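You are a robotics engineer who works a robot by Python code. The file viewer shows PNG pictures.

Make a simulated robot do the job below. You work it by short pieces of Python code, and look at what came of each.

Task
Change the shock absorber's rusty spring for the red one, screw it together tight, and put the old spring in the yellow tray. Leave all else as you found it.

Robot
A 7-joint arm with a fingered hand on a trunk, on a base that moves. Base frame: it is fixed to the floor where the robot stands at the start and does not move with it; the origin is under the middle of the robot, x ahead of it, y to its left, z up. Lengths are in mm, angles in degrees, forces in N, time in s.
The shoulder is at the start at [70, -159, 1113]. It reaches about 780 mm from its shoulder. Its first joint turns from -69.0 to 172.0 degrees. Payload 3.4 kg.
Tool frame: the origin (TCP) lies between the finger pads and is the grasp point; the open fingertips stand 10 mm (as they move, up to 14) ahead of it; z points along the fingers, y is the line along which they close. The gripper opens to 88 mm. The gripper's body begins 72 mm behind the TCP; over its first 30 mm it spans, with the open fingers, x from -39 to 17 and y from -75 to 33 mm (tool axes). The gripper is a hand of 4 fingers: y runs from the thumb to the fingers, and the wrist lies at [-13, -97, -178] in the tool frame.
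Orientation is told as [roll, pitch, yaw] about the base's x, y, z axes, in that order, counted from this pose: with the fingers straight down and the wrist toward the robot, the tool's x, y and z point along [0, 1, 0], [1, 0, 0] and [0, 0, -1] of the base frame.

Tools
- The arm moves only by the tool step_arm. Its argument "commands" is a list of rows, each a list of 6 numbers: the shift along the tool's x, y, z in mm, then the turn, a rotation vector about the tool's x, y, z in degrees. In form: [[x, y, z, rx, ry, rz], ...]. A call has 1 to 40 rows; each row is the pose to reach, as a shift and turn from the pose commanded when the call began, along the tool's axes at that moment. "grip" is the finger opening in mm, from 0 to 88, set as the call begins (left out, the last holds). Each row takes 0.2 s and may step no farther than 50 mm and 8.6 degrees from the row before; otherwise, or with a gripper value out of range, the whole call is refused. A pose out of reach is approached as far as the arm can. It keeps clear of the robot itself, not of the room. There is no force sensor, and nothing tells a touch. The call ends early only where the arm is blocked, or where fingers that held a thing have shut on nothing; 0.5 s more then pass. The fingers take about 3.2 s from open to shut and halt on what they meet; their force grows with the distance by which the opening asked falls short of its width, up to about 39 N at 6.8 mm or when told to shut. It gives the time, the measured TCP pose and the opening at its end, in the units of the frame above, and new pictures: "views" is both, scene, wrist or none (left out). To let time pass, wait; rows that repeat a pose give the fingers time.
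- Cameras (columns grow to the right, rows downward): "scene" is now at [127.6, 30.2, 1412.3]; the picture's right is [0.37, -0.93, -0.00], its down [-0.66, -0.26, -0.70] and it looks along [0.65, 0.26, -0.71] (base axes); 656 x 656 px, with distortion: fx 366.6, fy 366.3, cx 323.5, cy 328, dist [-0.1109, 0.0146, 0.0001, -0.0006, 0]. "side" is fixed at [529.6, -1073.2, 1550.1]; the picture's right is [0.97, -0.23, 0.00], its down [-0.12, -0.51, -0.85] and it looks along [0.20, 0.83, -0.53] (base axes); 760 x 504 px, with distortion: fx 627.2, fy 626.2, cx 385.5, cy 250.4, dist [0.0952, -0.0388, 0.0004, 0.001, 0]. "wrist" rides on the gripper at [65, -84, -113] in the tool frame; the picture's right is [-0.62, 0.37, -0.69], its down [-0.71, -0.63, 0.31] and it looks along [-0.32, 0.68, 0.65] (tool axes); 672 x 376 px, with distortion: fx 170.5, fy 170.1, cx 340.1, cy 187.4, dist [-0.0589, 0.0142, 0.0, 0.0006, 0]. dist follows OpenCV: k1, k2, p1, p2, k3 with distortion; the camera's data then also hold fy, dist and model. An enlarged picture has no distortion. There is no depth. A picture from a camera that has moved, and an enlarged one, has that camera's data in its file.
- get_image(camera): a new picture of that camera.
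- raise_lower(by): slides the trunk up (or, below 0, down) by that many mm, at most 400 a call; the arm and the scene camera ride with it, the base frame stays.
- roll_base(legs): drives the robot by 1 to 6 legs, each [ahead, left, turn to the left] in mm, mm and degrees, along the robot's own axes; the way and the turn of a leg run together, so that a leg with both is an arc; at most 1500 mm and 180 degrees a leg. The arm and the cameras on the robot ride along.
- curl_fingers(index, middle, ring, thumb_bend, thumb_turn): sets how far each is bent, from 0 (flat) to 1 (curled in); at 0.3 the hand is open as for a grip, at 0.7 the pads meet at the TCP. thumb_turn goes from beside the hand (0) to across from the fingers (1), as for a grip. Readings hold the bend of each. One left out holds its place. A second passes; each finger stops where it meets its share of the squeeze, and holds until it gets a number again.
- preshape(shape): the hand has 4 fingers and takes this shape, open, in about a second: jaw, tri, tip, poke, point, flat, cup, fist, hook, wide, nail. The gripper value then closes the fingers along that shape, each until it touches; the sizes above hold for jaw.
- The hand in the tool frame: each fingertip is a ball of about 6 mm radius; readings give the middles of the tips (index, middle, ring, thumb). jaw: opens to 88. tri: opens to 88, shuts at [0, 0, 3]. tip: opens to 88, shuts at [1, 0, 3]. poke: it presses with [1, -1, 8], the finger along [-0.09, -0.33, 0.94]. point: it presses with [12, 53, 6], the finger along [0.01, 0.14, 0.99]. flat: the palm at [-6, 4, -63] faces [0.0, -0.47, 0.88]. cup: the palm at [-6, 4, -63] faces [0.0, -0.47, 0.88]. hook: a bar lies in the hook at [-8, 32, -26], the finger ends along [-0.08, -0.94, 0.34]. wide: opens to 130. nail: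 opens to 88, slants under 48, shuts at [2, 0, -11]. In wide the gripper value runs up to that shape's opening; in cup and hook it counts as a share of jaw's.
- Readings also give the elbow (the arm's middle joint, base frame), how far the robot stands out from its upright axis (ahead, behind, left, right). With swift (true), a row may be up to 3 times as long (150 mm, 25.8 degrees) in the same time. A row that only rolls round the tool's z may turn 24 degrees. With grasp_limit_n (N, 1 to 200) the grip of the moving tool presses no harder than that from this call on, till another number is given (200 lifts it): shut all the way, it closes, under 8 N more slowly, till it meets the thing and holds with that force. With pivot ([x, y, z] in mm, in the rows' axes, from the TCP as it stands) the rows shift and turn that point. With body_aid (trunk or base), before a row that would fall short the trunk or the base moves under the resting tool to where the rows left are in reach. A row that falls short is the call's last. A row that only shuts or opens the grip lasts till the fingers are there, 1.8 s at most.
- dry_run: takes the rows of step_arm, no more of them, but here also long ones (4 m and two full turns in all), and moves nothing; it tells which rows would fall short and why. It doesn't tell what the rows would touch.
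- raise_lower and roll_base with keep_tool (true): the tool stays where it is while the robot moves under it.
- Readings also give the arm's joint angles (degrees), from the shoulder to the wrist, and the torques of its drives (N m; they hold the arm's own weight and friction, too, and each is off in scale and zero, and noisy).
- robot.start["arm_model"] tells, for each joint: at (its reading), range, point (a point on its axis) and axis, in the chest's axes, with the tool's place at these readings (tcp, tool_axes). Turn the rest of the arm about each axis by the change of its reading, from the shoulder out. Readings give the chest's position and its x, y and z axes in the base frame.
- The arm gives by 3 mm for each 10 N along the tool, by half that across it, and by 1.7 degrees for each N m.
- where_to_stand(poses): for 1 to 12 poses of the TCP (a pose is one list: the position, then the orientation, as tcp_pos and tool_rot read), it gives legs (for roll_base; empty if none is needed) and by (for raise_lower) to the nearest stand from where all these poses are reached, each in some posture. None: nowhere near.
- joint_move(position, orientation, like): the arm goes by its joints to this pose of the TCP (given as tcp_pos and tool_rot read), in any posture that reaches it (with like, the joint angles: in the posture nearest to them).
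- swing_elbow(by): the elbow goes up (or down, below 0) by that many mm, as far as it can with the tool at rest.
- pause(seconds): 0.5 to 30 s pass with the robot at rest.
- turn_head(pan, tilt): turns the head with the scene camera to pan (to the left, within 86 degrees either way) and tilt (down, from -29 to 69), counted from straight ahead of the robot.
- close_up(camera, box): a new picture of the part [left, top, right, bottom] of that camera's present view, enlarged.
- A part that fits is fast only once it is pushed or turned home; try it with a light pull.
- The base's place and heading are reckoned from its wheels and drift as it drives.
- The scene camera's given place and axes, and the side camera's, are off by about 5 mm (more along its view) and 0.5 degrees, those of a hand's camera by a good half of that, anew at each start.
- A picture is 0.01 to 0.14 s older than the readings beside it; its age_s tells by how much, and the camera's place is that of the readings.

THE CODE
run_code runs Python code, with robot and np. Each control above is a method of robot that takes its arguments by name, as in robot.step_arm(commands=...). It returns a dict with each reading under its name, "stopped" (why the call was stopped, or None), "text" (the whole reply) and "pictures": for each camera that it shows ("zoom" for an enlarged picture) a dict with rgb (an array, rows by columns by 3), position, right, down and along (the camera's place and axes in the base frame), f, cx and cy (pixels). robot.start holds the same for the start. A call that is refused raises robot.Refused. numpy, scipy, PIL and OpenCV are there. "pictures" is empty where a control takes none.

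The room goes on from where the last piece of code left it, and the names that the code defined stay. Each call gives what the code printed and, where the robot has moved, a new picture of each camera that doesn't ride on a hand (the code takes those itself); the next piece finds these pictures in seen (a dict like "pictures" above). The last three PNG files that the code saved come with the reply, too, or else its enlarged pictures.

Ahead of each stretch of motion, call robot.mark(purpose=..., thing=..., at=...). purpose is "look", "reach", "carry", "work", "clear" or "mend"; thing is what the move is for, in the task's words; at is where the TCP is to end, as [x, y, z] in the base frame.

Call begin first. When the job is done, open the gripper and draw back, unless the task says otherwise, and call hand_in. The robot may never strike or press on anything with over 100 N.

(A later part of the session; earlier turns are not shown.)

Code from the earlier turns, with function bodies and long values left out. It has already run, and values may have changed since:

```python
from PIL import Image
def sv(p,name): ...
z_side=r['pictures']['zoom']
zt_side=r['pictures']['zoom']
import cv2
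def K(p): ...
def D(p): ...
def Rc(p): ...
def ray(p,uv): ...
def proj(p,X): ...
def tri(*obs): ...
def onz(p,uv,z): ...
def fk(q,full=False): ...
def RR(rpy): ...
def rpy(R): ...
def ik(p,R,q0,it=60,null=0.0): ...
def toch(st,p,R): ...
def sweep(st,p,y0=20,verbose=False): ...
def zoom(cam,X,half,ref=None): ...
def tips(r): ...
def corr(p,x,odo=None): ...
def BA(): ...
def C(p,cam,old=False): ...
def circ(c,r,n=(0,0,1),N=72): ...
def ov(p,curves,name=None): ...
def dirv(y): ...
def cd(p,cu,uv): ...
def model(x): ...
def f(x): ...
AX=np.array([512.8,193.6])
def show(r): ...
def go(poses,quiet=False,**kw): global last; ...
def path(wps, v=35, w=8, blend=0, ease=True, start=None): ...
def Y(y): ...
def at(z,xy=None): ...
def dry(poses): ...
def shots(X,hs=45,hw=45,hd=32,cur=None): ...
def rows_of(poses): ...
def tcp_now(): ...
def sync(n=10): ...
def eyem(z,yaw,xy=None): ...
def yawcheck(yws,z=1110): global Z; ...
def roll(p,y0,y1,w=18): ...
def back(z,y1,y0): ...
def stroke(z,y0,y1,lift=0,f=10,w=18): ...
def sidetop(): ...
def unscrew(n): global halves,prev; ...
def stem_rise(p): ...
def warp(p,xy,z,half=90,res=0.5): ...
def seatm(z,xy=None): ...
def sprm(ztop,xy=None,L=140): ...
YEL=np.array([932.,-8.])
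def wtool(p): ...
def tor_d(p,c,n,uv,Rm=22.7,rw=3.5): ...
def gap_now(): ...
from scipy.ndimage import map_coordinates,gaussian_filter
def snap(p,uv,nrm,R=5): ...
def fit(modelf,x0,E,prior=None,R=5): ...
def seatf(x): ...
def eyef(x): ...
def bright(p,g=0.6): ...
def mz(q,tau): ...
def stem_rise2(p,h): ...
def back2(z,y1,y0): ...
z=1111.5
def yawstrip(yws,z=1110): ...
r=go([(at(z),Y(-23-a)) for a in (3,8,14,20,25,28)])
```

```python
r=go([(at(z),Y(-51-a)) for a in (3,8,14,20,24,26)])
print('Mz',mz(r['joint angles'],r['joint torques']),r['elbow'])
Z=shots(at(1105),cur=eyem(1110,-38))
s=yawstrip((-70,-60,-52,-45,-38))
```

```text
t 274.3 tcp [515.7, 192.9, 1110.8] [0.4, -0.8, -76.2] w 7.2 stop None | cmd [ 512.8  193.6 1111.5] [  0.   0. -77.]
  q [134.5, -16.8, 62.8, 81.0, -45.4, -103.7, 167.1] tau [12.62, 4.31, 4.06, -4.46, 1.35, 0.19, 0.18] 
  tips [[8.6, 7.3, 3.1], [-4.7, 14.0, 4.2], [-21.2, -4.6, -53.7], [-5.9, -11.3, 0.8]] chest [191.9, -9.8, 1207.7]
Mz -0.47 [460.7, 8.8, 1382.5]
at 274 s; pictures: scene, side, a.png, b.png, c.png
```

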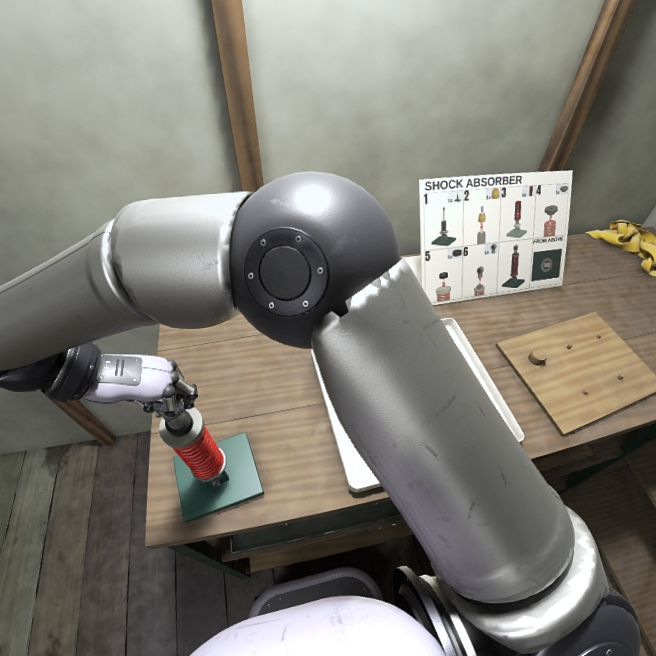

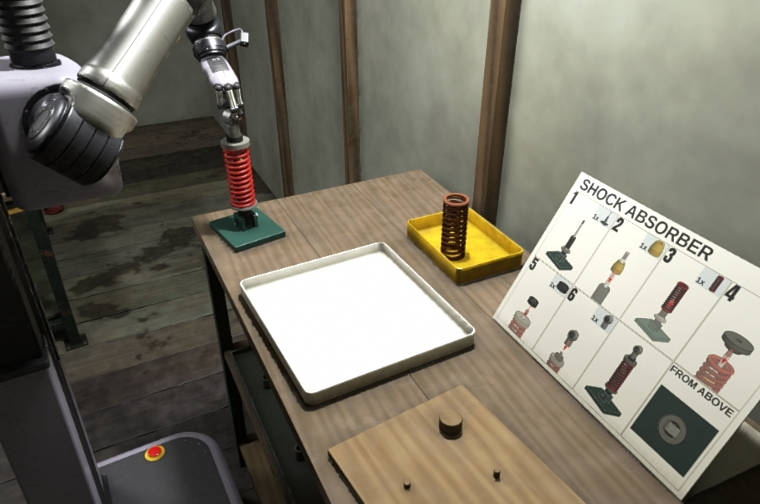

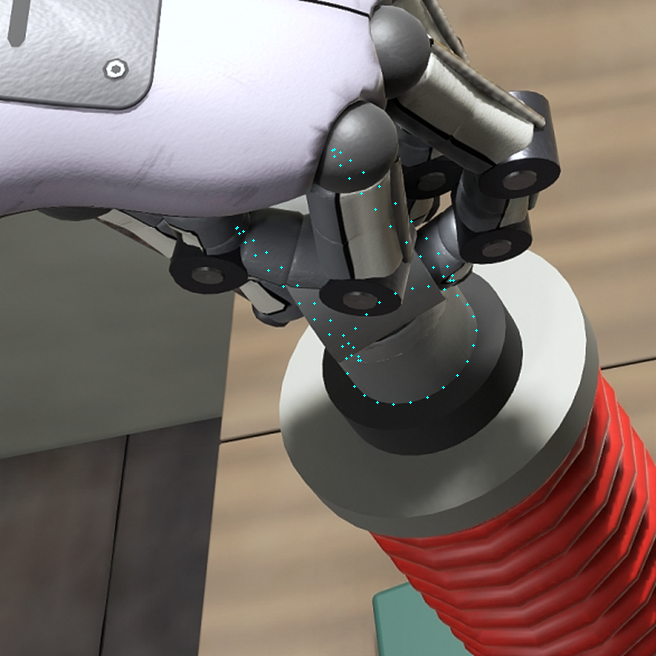

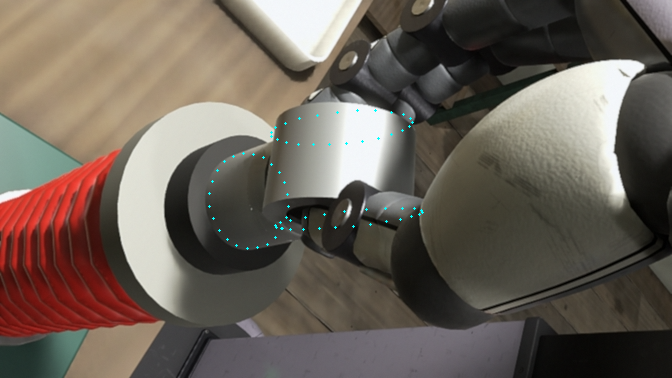

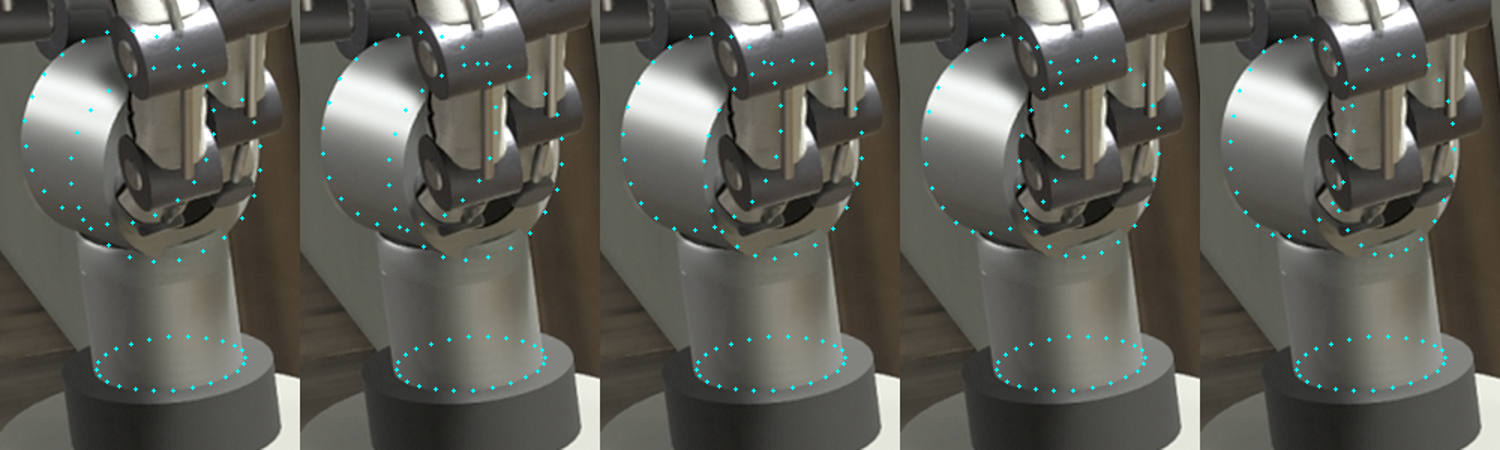

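```python
r=go([(at(z),Y(y)) for y in (-72,-64,-57,-54)]+roll(at(z),-54,126,22),grip=47)
def eye_yaw(p,y0,zc=1109.7,span=25):
    g=cv2.GaussianBlur(np.sqrt(p['rgb'].astype(np.float32).mean(2)),(0,0),1.2);gy,gx=np.gradient(g);best=[]
    for y in np.arange(y0-span,y0+span,0.5):
        sc_=0;c=at(zc,AX-[.3,.2])
        for sg in (-1,1):
            cc=c+sg*10*dirv(y);P3=circ(cc,16,dirv(y),90);v=p['position']-P3
            vis=((v@(sg*dirv(y))>0)|((v*(P3-cc)).sum(1)>0))&(P3[:,2]>zc-14)
            P=proj(p,P3);t=np.roll(P,-1,0)-np.roll(P,1,0);t/=np.linalg.norm(t,axis=1)[:,None]
            e=np.abs(map_coordinates(gx,[P[:,1],P[:,0]],order=1)*-t[:,1]+map_coordinates(gy,[P[:,1],P[:,0]],order=1)*t[:,0])
            sc_+=np.minimum(e,0.4)[vis].sum()
        best.append((sc_,y))
    return max(best)[1]
Z=shots(at(1105));ys=[eye_yaw(Z[0],126),eye_yaw(Z[2],126)];print(ys)
r=go([(at(z),Y(126))]*7+[(at(z),Y(126-a)) for a in (3,8,15,22,29,35,40,43)],grip=0,grasp_limit_n=200)
print('Mz',mz(r['joint angles'],r['joint torques']))
Z=shots(at(1105),cur=eyem(1110,126));print([eye_yaw(Z[0],110),eye_yaw(Z[2],110)])
s=yawstrip((95,105,112,119,126))
```

```text
t 277.7 tcp [512.7, 194.0, 1111.1] [0.1, 0.0, 126.0] w 47.5 stop None | cmd [ 512.8  193.6 1111.5] [  0.   0. 126.]
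  q [102.7, 26.1, 91.0, 104.7, -56.4, -62.4, -36.3] tau [14.16, 0.32, 4.72, -0.72, 0.19, 0.23, 0.06] 
  tips [[7.4, 29.3, 2.9], [-7.4, 28.9, 2.4], [-21.5, -5.9, -45.5], [0.2, -31.0, 3.7]] chest [190.9, -9.3, 1207.2]
[np.float64(131.0), np.float64(130.5)]
t 282.7 tcp [509.7, 196.0, 1108.9] [0.9, -0.7, 83.9] w 8.3 stop None | cmd [ 512.8  193.6 1111.5] [ 0.  0. 83.]
  q [120.7, 29.4, 76.1, 121.2, -80.4, -42.8, 25.0] tau [14.53, 1.62, 3.64, -3.88, -0.35, -1.06, 0.11] 
  tips [[4.9, 4.9, 2.5], [-4.9, 16.1, 4.0], [-21.0, -3.1, -55.3], [-12.6, -9.5, -1.6]] chest [189.6, -9.0, 1208.7]
Mz -0.35
[np.float64(129.5), np.float64(127.0)]
at 283 s; pictures: scene, side, a.png, b.png, c.png
```

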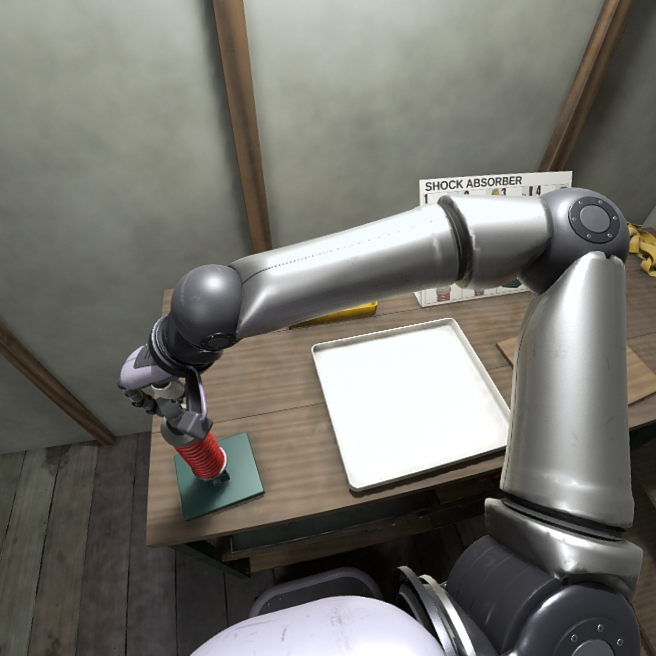

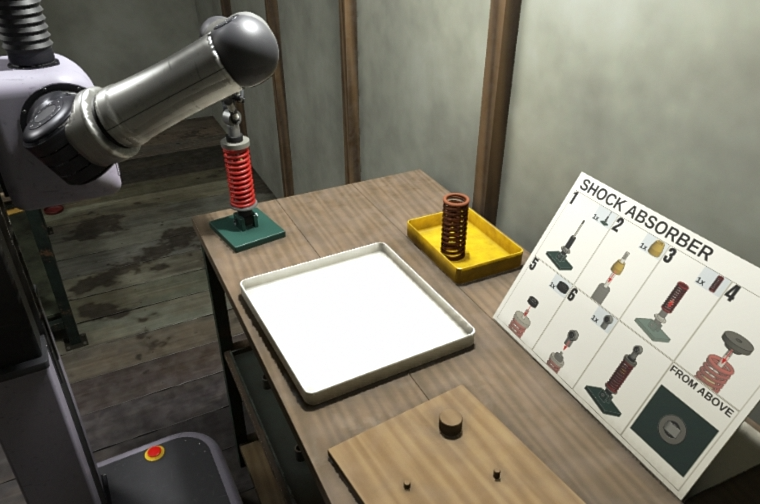

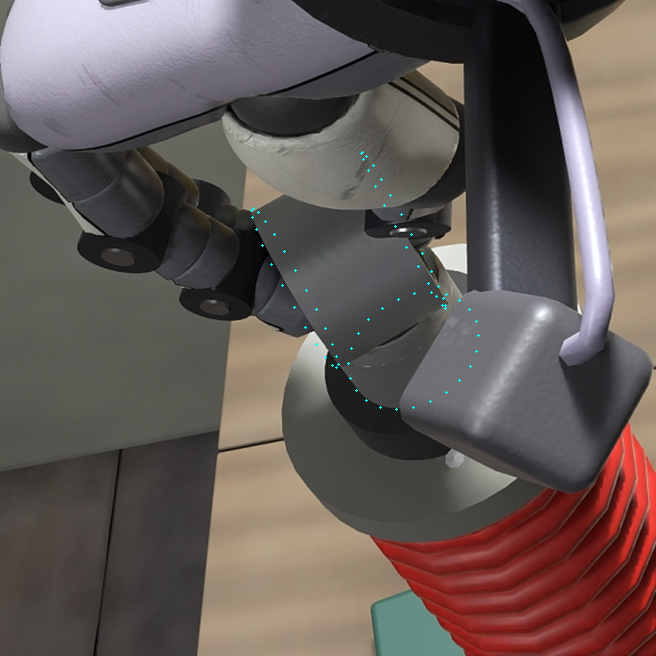

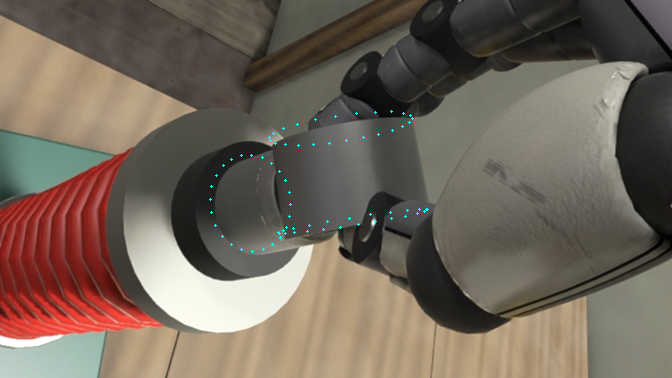

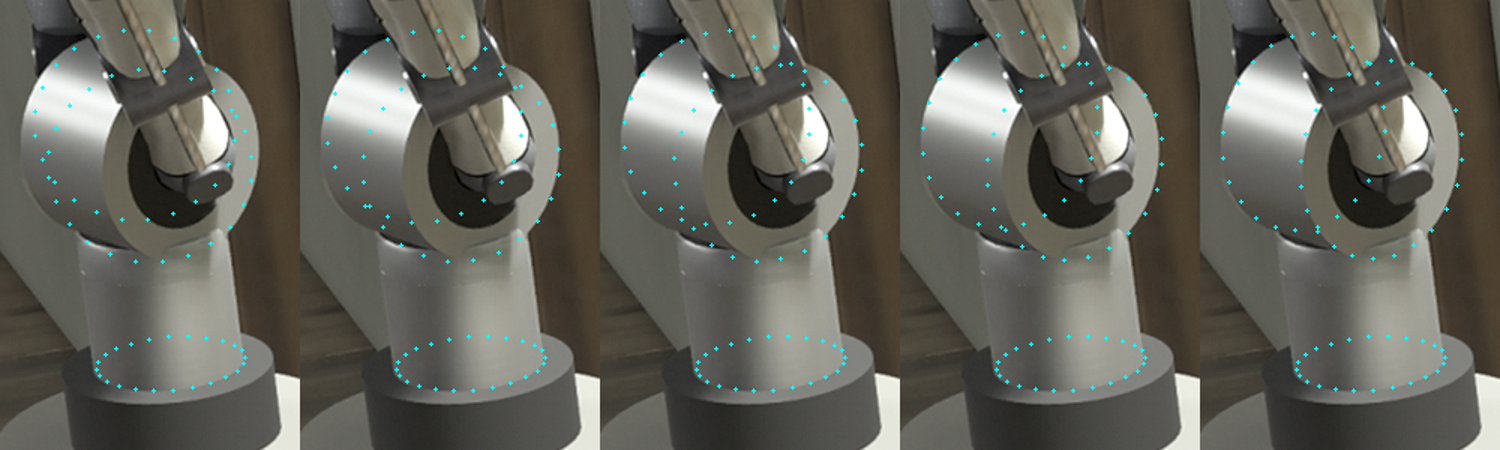

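```python
END=np.array([500,40,1235.])
robot.mark(purpose='clear',thing="shock absorber",at=list(END))
ps=[(at(z),Y(83))]*5+path([(at(1190),Y(83)),(END,Y(60))],v=30,blend=30)
r=go(ps,grip=88)
fs=C(robot.close_up(camera='side',box=[170,95,330,255])['pictures']['zoom'],'side')
Image.fromarray(np.hstack([z_side['rgb'][:,200:540],fs['rgb'][:,200:540],zt_side['rgb'][:,220:540],sidetop()['rgb'][:,220:540]])).save('a.png')
sv(zoom('scene',at(1000),70),'b.png')
sv(zoom('side',at(900,YEL),55),'c.png')
print(eye_yaw(sidetop(),126),eye_yaw(C(zoom('scene',at(1105),45),'scene'),126))
```

```text
t 288.2 tcp [501.8, 41.5, 1235.7] [0.1, 0.0, 59.7] w 87.0 stop None | cmd [ 500.   40. 1235.] [ 0.  0. 60.]
  q [143.0, 58.6, 85.0, 133.2, -62.7, -69.1, 35.3] tau [7.41, -2.81, 2.76, -4.48, -0.17, 0.42, 0.05] 
  tips [[6.9, 45.7, 4.0], [-6.5, 49.6, 2.4], [-21.4, -6.3, -47.0], [0.1, -49.7, 0.5]] chest [189.5, -11.0, 1206.8]
128.0 129.5
at 288 s; pictures: scene, side, a.png, b.png, c.png
```

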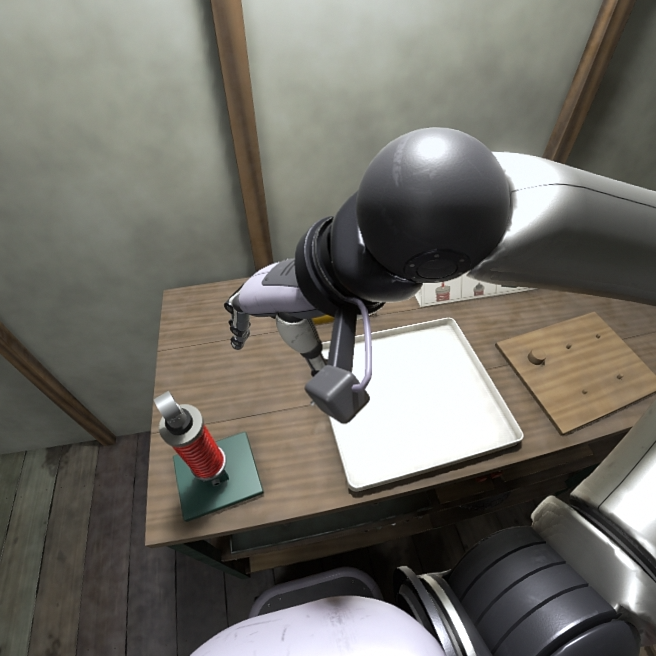

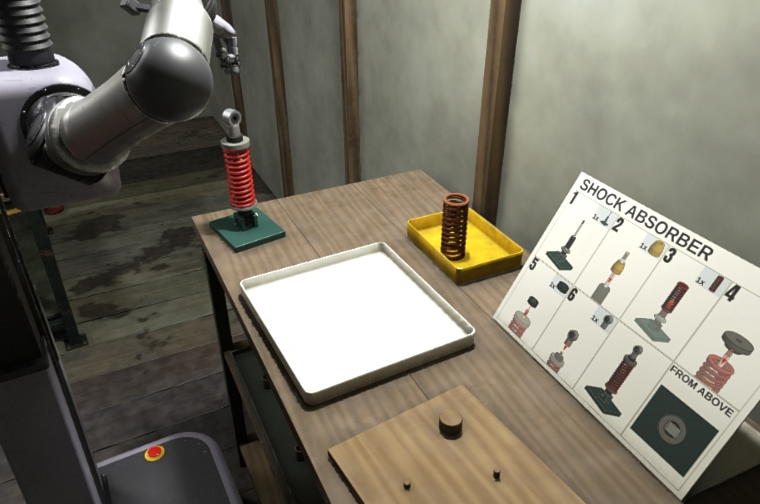

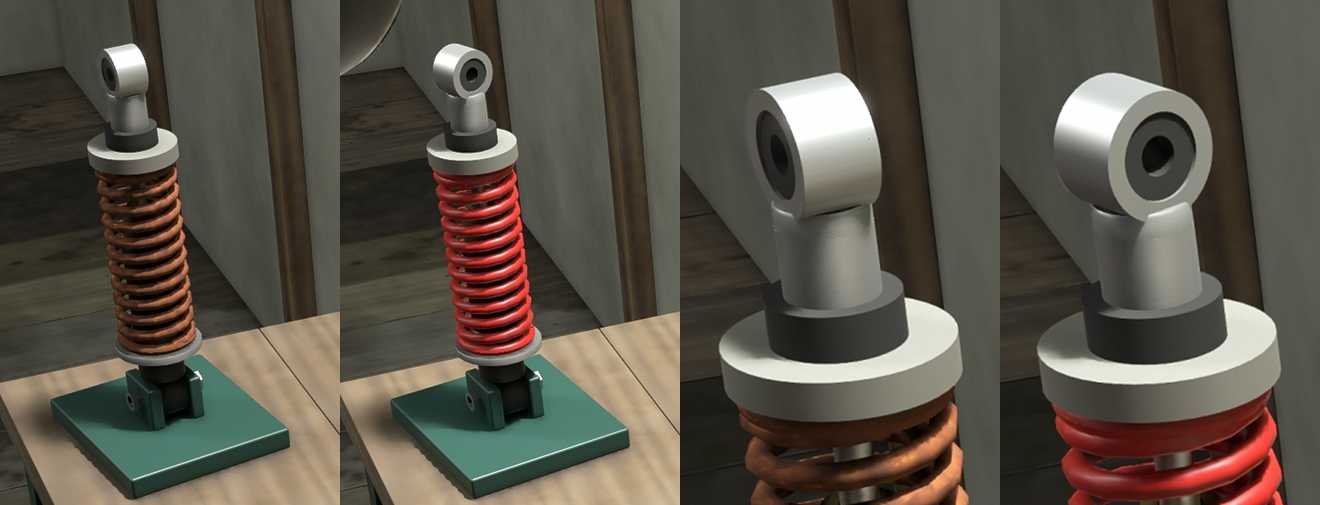

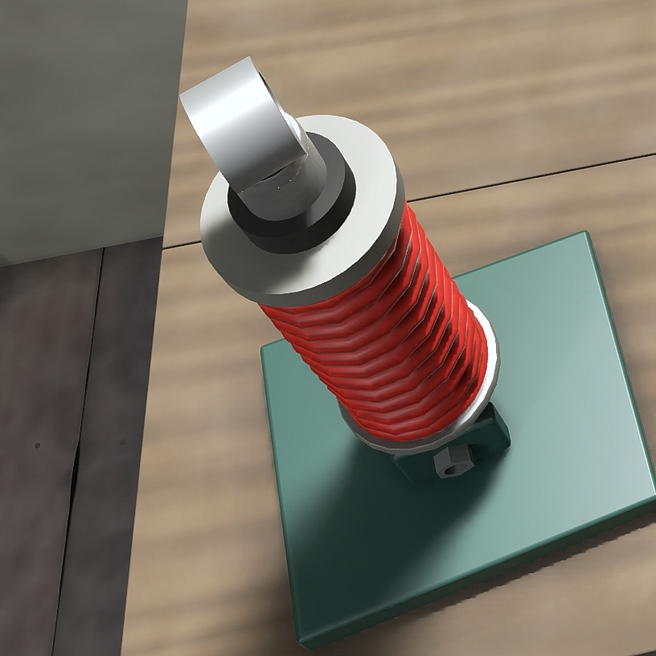

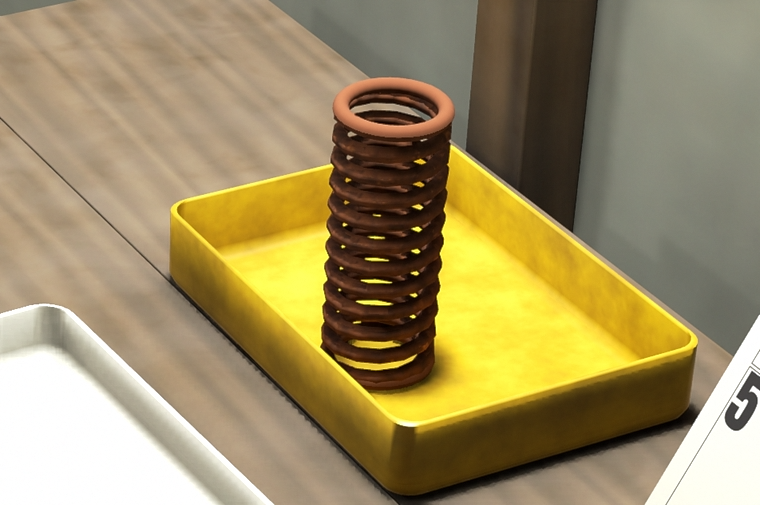

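Request:
hand_in()

```text
Handed in.
```

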